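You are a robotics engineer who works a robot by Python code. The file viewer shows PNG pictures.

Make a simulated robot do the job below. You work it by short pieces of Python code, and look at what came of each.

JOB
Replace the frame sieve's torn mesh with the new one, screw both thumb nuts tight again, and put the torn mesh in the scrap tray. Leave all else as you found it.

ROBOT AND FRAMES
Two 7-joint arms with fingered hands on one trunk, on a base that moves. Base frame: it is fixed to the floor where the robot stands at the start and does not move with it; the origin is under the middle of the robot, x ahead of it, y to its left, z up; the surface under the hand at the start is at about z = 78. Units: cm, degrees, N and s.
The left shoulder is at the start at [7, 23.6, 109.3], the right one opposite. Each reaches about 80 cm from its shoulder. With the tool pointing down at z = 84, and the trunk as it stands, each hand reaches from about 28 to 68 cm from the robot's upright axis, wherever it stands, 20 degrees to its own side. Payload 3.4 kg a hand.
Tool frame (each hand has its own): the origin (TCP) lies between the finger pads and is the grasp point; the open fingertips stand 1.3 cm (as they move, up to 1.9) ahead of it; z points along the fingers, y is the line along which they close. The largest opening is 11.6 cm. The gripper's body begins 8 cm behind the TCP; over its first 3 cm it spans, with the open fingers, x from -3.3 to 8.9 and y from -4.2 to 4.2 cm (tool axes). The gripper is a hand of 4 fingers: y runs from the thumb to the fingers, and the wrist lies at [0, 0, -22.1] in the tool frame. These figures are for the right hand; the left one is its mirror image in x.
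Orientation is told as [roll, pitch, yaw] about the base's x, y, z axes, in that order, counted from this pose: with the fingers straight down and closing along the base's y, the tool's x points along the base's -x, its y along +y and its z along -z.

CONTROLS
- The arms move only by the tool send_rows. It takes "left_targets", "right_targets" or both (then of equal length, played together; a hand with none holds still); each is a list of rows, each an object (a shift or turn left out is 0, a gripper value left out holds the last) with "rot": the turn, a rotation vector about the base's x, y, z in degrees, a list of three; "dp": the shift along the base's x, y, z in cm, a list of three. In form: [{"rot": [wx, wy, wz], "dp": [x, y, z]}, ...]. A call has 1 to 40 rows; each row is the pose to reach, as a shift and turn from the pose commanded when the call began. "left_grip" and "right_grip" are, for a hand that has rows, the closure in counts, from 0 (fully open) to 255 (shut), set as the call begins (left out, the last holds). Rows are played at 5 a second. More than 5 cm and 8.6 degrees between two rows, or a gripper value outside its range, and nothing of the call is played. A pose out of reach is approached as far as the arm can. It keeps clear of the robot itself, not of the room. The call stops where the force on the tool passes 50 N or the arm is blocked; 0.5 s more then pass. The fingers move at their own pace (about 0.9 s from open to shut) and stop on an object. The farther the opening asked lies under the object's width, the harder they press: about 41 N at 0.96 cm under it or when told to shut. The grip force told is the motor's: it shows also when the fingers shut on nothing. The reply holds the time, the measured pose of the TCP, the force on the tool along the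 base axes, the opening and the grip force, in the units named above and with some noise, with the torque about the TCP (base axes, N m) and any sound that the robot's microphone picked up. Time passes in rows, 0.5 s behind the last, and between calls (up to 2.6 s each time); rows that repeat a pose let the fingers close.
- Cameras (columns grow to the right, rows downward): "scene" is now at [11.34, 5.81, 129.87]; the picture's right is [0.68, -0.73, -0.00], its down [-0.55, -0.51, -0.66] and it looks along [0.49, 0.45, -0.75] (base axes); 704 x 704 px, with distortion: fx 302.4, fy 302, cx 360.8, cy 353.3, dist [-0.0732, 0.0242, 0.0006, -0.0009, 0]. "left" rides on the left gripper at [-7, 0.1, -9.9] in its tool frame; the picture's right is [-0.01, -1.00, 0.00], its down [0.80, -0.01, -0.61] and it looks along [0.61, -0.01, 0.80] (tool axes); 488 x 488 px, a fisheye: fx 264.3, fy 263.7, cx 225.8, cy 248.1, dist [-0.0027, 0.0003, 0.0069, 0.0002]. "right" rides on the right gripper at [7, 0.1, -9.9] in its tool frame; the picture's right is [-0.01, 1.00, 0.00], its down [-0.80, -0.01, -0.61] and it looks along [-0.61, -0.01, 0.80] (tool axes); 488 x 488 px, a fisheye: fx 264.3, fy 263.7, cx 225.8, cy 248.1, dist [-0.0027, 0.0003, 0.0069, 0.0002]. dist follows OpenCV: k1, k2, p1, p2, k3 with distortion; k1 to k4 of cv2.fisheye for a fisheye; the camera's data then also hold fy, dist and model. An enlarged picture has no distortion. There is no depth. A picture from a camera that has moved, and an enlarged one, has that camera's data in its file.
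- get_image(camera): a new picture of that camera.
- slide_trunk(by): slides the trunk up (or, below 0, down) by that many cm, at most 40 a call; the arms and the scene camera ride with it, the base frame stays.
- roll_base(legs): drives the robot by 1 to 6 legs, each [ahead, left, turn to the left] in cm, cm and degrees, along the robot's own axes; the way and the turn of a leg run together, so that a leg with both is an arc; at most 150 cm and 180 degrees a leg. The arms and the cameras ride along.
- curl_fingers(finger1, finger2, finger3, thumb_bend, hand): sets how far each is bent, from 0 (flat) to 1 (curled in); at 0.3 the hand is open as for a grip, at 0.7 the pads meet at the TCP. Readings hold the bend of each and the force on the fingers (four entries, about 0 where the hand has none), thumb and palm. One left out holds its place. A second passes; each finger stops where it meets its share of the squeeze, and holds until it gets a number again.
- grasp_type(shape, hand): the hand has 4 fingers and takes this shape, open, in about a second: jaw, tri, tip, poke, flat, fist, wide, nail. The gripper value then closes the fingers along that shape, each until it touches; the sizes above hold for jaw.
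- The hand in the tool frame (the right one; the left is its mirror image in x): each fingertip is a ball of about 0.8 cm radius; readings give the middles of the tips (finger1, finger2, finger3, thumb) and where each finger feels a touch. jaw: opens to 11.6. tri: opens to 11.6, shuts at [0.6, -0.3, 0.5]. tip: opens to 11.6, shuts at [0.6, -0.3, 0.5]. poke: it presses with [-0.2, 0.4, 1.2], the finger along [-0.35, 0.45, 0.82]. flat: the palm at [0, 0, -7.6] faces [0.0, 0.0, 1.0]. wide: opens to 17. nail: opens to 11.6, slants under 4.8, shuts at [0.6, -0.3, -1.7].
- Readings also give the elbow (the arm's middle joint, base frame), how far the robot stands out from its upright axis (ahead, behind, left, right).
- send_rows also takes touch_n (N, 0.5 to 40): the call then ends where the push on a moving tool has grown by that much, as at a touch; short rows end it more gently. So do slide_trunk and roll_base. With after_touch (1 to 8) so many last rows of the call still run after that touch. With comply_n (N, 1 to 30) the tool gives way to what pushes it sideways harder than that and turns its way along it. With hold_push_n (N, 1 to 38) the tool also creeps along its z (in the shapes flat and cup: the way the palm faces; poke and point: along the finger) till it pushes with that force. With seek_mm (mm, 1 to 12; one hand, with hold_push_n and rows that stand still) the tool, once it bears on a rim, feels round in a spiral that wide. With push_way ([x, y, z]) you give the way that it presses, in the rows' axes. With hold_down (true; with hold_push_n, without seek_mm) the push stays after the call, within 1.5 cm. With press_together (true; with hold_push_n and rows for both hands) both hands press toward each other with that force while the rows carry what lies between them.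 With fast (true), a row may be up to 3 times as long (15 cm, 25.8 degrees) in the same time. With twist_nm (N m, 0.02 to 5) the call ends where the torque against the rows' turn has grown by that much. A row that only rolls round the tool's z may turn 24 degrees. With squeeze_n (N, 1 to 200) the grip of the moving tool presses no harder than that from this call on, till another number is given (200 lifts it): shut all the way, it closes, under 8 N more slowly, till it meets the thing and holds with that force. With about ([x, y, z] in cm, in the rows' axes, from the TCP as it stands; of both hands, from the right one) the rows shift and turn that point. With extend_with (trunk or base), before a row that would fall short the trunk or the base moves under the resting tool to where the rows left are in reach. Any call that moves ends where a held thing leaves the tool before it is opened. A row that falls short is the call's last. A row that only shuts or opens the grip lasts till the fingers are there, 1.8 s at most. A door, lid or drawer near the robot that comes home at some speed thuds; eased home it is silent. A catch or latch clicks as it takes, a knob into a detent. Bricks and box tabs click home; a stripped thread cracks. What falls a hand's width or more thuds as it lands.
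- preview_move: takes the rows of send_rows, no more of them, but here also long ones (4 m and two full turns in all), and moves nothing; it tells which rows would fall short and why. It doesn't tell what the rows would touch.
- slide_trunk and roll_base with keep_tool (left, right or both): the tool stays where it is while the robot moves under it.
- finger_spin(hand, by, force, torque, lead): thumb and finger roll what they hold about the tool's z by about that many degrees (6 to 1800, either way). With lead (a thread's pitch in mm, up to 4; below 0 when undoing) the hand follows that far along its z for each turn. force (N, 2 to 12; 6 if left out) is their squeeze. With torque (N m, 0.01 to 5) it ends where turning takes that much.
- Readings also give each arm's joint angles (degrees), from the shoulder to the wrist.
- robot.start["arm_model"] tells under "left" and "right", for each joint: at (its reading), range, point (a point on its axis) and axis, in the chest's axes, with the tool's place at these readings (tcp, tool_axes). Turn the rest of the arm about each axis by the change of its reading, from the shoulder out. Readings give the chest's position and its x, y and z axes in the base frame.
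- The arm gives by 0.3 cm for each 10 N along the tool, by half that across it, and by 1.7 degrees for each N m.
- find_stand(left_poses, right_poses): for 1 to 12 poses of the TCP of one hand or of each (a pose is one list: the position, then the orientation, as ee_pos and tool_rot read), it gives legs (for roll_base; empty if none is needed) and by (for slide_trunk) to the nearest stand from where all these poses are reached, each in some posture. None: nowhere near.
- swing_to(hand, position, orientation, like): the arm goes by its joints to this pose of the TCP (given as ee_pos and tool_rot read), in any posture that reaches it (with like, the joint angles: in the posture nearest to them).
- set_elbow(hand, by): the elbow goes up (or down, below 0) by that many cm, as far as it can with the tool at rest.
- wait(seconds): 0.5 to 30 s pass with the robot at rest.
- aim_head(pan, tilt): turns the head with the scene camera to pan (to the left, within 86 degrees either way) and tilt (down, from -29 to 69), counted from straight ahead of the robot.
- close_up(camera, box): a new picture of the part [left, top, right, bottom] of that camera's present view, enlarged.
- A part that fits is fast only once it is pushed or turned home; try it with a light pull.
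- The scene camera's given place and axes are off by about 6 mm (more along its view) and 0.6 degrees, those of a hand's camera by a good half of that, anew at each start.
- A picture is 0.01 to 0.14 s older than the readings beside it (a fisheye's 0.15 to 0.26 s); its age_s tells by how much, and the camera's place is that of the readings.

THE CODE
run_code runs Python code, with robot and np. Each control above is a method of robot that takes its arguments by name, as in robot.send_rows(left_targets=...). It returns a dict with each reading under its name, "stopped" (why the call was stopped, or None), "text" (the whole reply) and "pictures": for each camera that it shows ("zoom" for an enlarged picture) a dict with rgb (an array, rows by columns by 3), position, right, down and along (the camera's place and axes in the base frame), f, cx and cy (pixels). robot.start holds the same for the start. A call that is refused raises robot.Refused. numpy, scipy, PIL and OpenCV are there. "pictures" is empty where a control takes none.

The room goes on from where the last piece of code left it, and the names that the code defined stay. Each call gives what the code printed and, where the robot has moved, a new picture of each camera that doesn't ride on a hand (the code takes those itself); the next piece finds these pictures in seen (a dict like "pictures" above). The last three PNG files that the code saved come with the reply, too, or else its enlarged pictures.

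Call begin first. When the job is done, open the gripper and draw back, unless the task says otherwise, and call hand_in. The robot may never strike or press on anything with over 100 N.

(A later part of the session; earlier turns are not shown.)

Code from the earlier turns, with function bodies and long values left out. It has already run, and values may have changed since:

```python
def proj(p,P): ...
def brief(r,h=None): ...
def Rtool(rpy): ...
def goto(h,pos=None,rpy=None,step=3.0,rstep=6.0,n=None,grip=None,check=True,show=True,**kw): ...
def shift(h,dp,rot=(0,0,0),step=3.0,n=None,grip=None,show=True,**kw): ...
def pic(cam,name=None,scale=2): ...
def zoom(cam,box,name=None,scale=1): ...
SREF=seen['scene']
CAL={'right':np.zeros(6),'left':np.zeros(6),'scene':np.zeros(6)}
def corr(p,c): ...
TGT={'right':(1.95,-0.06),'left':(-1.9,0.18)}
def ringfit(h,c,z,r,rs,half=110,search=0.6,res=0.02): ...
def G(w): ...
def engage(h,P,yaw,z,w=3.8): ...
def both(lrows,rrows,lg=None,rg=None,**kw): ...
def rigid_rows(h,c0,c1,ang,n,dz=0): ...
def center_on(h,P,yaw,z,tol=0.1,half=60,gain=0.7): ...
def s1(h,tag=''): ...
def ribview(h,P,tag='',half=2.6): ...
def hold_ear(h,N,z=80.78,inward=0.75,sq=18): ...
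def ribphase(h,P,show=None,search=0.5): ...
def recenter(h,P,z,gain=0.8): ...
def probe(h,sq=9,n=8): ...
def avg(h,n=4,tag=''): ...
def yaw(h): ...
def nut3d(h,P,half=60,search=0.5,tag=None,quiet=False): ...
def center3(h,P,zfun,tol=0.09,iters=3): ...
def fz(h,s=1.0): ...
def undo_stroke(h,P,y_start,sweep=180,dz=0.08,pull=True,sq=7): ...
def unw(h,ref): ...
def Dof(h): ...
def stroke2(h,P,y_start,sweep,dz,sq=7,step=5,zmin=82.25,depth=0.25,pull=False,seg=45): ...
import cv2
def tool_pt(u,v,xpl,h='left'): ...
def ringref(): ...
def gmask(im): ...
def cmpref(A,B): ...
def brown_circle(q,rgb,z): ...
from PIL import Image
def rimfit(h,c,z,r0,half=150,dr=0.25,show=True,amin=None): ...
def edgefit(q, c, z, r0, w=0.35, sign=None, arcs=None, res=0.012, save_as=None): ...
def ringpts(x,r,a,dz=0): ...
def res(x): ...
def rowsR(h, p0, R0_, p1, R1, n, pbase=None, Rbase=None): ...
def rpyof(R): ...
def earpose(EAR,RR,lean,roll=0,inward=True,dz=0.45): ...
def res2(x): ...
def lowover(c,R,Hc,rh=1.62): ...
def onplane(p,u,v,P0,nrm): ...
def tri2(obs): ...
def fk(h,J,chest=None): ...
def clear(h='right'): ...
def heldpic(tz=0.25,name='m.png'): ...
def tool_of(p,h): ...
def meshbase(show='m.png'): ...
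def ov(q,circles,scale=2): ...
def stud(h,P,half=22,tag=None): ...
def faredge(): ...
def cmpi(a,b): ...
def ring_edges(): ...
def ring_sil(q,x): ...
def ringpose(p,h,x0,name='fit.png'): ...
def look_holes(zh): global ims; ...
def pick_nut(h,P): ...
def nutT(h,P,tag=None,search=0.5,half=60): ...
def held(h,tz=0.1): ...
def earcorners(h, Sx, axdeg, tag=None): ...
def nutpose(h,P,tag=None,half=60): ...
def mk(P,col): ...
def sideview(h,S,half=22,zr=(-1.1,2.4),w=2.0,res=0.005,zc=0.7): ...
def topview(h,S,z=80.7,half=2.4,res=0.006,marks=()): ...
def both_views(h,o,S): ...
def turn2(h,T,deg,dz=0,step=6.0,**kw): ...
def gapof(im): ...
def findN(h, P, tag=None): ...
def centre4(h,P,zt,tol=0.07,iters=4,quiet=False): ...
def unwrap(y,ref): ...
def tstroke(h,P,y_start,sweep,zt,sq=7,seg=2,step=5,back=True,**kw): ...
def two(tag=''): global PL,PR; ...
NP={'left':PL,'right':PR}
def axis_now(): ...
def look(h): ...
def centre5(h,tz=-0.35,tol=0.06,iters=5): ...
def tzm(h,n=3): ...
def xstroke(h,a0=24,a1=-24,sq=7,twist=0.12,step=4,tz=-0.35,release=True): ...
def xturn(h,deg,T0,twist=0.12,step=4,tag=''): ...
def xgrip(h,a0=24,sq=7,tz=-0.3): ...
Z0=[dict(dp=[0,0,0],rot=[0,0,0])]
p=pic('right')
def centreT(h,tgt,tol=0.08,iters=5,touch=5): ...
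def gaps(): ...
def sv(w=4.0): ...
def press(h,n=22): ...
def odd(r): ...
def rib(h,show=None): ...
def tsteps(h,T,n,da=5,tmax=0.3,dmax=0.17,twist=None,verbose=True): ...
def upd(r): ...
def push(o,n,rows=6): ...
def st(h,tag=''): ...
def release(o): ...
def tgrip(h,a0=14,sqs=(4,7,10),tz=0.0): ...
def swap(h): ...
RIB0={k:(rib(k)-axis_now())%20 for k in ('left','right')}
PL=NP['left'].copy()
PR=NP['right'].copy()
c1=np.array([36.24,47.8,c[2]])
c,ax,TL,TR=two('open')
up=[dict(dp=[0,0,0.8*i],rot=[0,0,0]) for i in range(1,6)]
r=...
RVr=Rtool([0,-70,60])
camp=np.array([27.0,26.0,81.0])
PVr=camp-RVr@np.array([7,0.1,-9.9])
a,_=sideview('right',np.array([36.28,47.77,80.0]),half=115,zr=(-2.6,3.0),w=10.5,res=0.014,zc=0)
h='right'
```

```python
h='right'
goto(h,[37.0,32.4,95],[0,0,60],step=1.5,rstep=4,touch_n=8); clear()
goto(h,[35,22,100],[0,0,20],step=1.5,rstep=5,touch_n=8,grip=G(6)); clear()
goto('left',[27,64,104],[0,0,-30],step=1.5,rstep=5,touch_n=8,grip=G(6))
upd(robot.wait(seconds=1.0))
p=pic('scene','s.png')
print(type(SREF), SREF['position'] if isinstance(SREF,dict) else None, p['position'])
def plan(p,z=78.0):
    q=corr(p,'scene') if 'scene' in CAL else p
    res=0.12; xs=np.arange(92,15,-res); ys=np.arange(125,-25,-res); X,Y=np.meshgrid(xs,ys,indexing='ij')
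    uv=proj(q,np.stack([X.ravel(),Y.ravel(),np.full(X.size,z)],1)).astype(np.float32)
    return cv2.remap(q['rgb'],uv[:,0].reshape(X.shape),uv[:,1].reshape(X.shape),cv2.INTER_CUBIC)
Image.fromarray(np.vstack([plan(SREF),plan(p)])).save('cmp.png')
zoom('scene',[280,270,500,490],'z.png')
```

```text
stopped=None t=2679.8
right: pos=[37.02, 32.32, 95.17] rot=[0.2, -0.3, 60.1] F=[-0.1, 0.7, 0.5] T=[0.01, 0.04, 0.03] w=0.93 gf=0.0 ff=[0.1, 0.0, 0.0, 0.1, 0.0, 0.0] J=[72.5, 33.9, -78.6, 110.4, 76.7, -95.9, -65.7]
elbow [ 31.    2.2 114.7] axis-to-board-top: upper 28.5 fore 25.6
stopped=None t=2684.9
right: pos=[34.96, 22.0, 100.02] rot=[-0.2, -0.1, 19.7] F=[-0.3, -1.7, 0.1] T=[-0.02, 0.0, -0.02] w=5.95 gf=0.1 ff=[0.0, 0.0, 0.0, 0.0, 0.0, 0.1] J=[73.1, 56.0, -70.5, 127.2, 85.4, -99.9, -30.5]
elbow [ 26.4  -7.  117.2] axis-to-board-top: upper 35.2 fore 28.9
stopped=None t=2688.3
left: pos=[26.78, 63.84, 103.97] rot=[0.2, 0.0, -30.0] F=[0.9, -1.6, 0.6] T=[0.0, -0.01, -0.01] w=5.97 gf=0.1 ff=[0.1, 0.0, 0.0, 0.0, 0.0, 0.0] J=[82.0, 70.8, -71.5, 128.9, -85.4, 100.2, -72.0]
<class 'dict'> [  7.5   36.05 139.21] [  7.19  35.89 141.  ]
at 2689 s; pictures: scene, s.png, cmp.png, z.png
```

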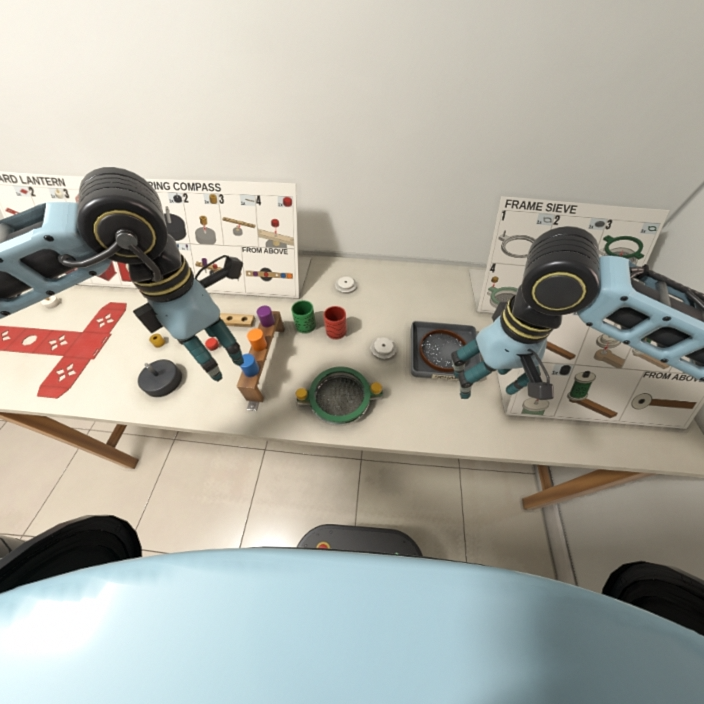

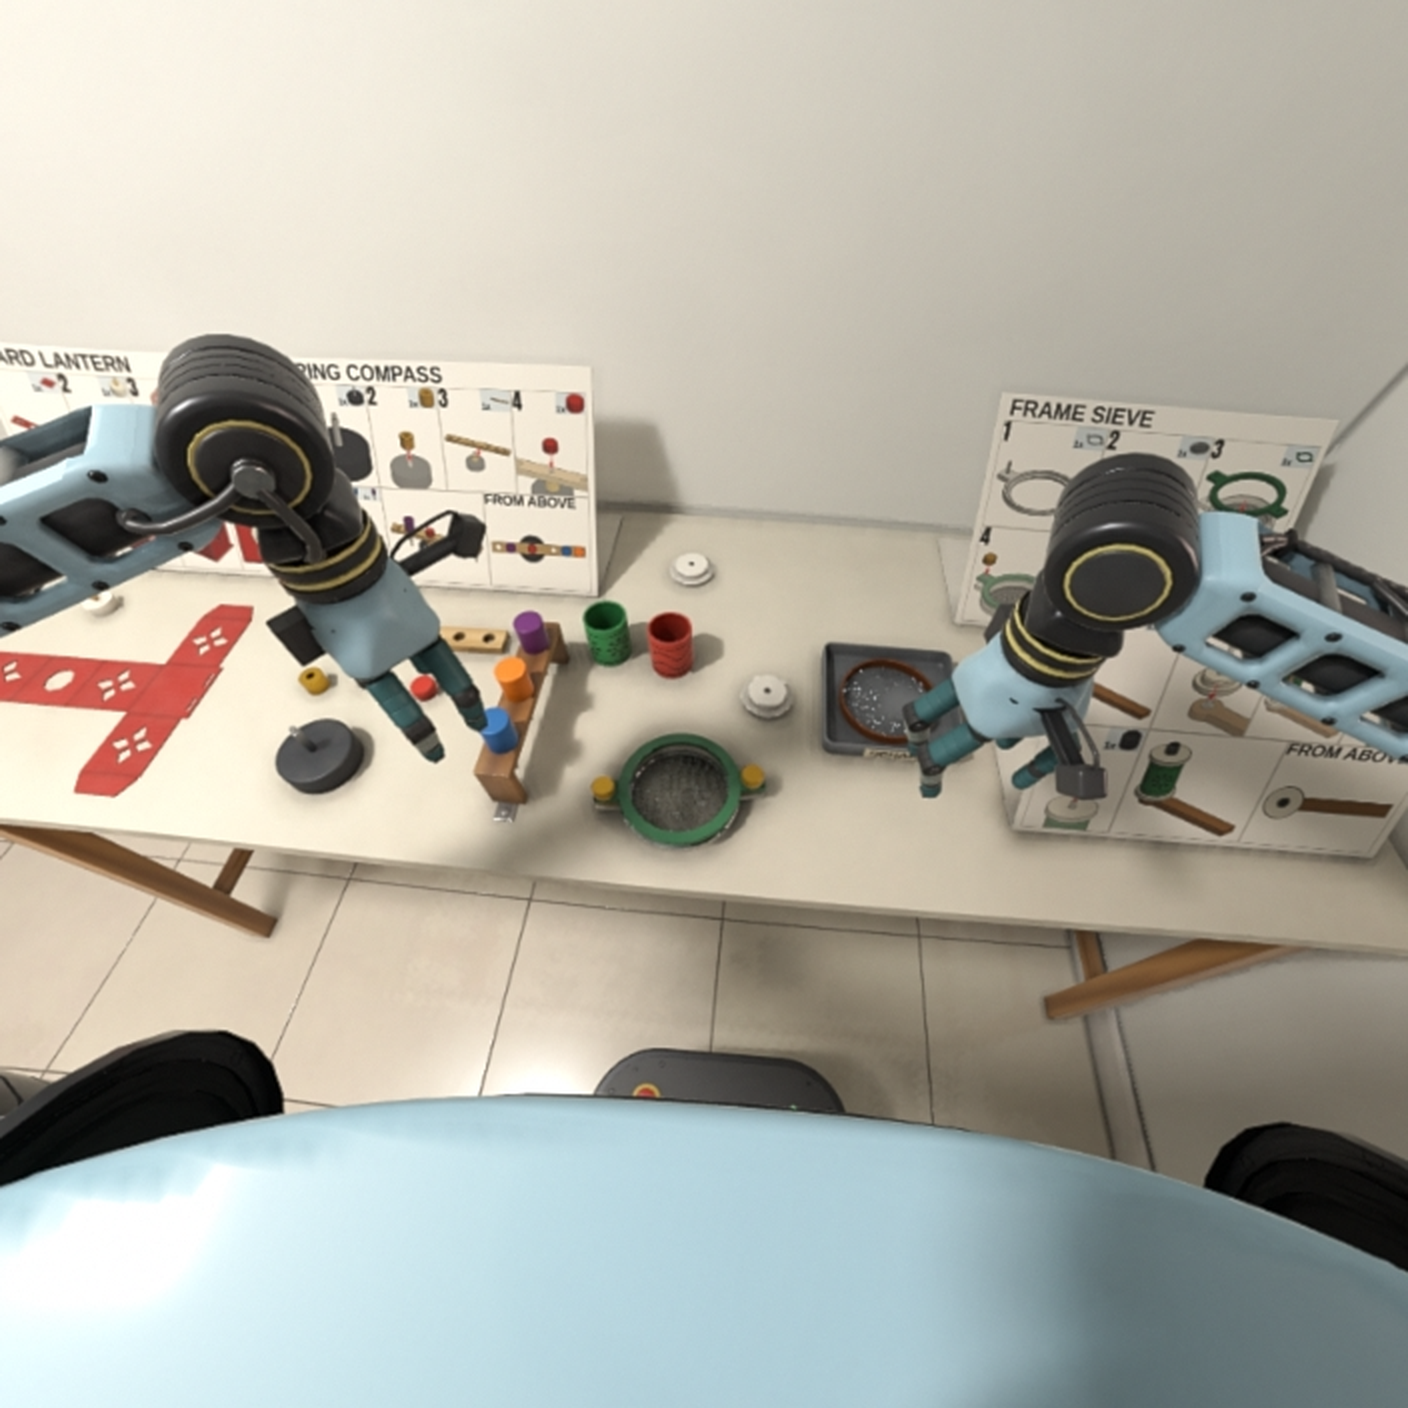

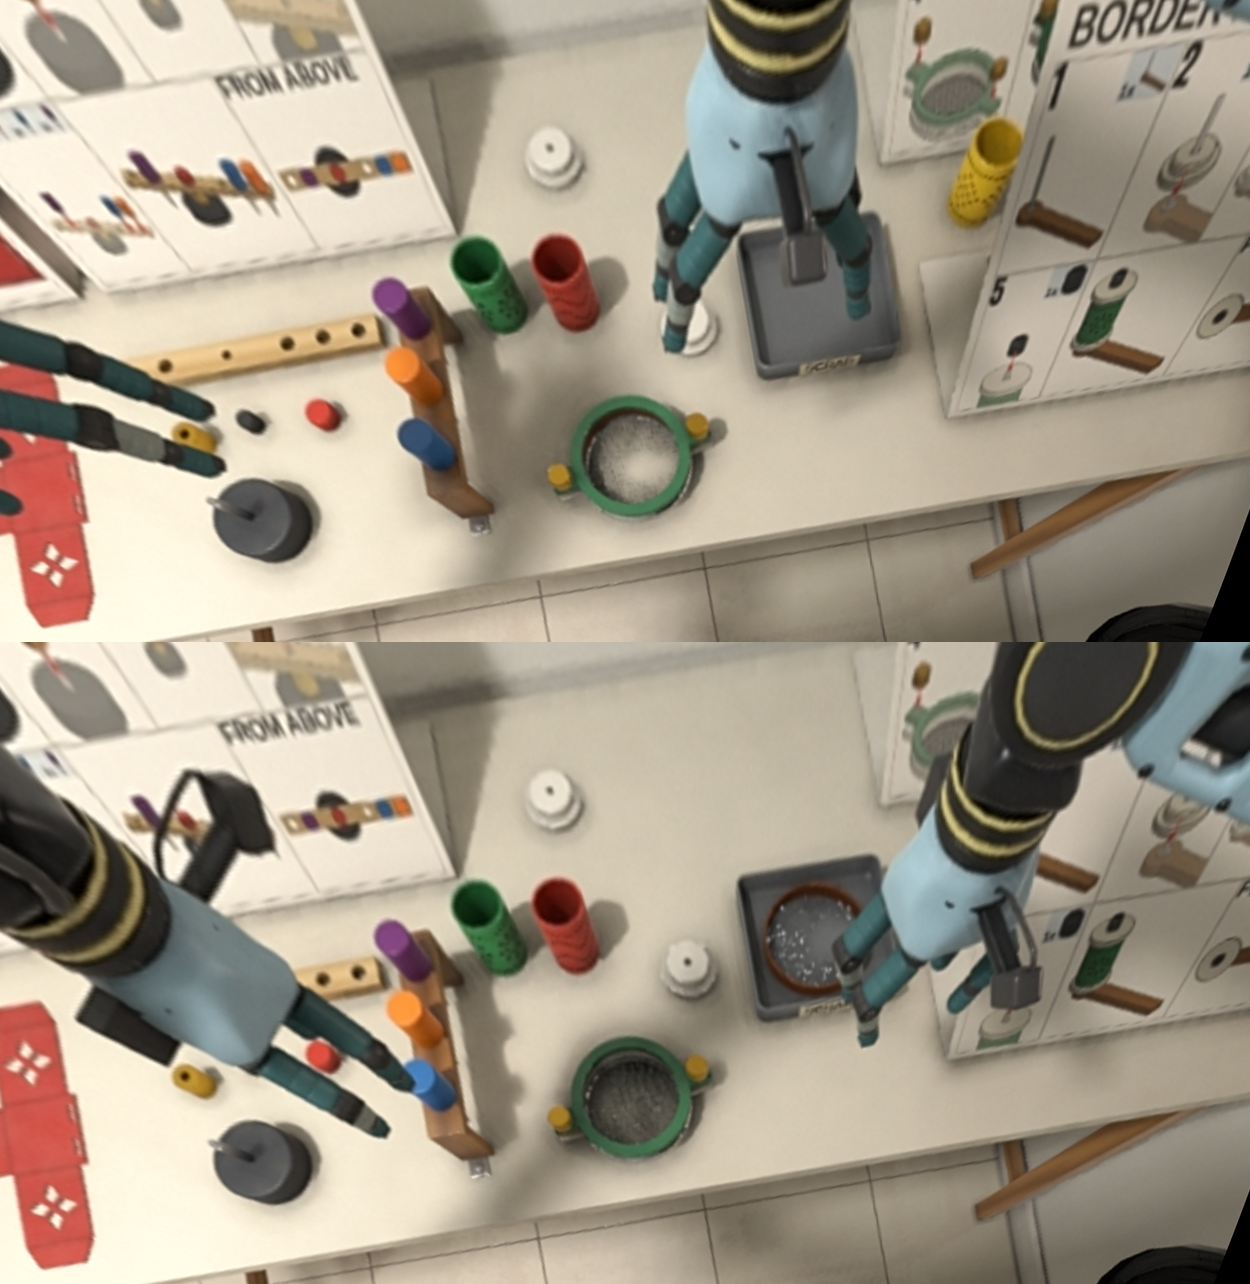

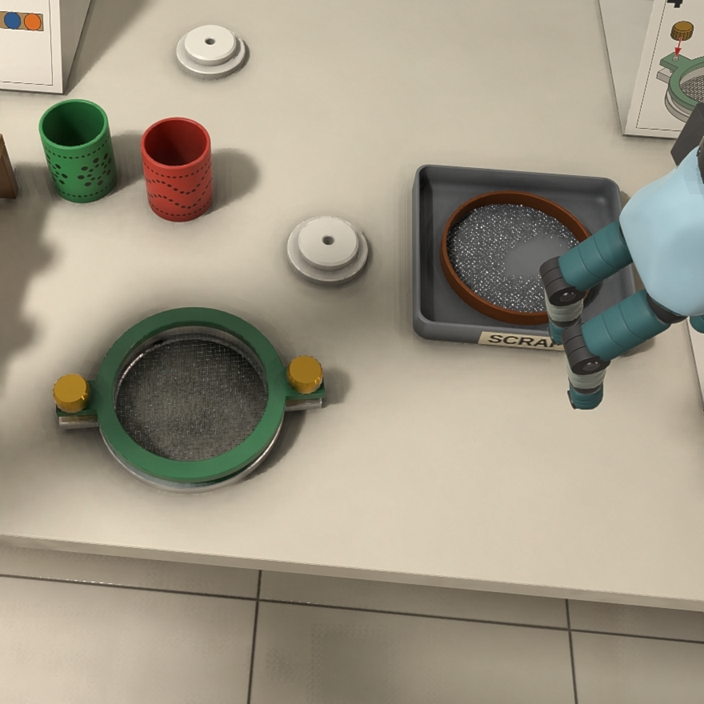

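Request:
hand_in()

```text
Handed in.
```

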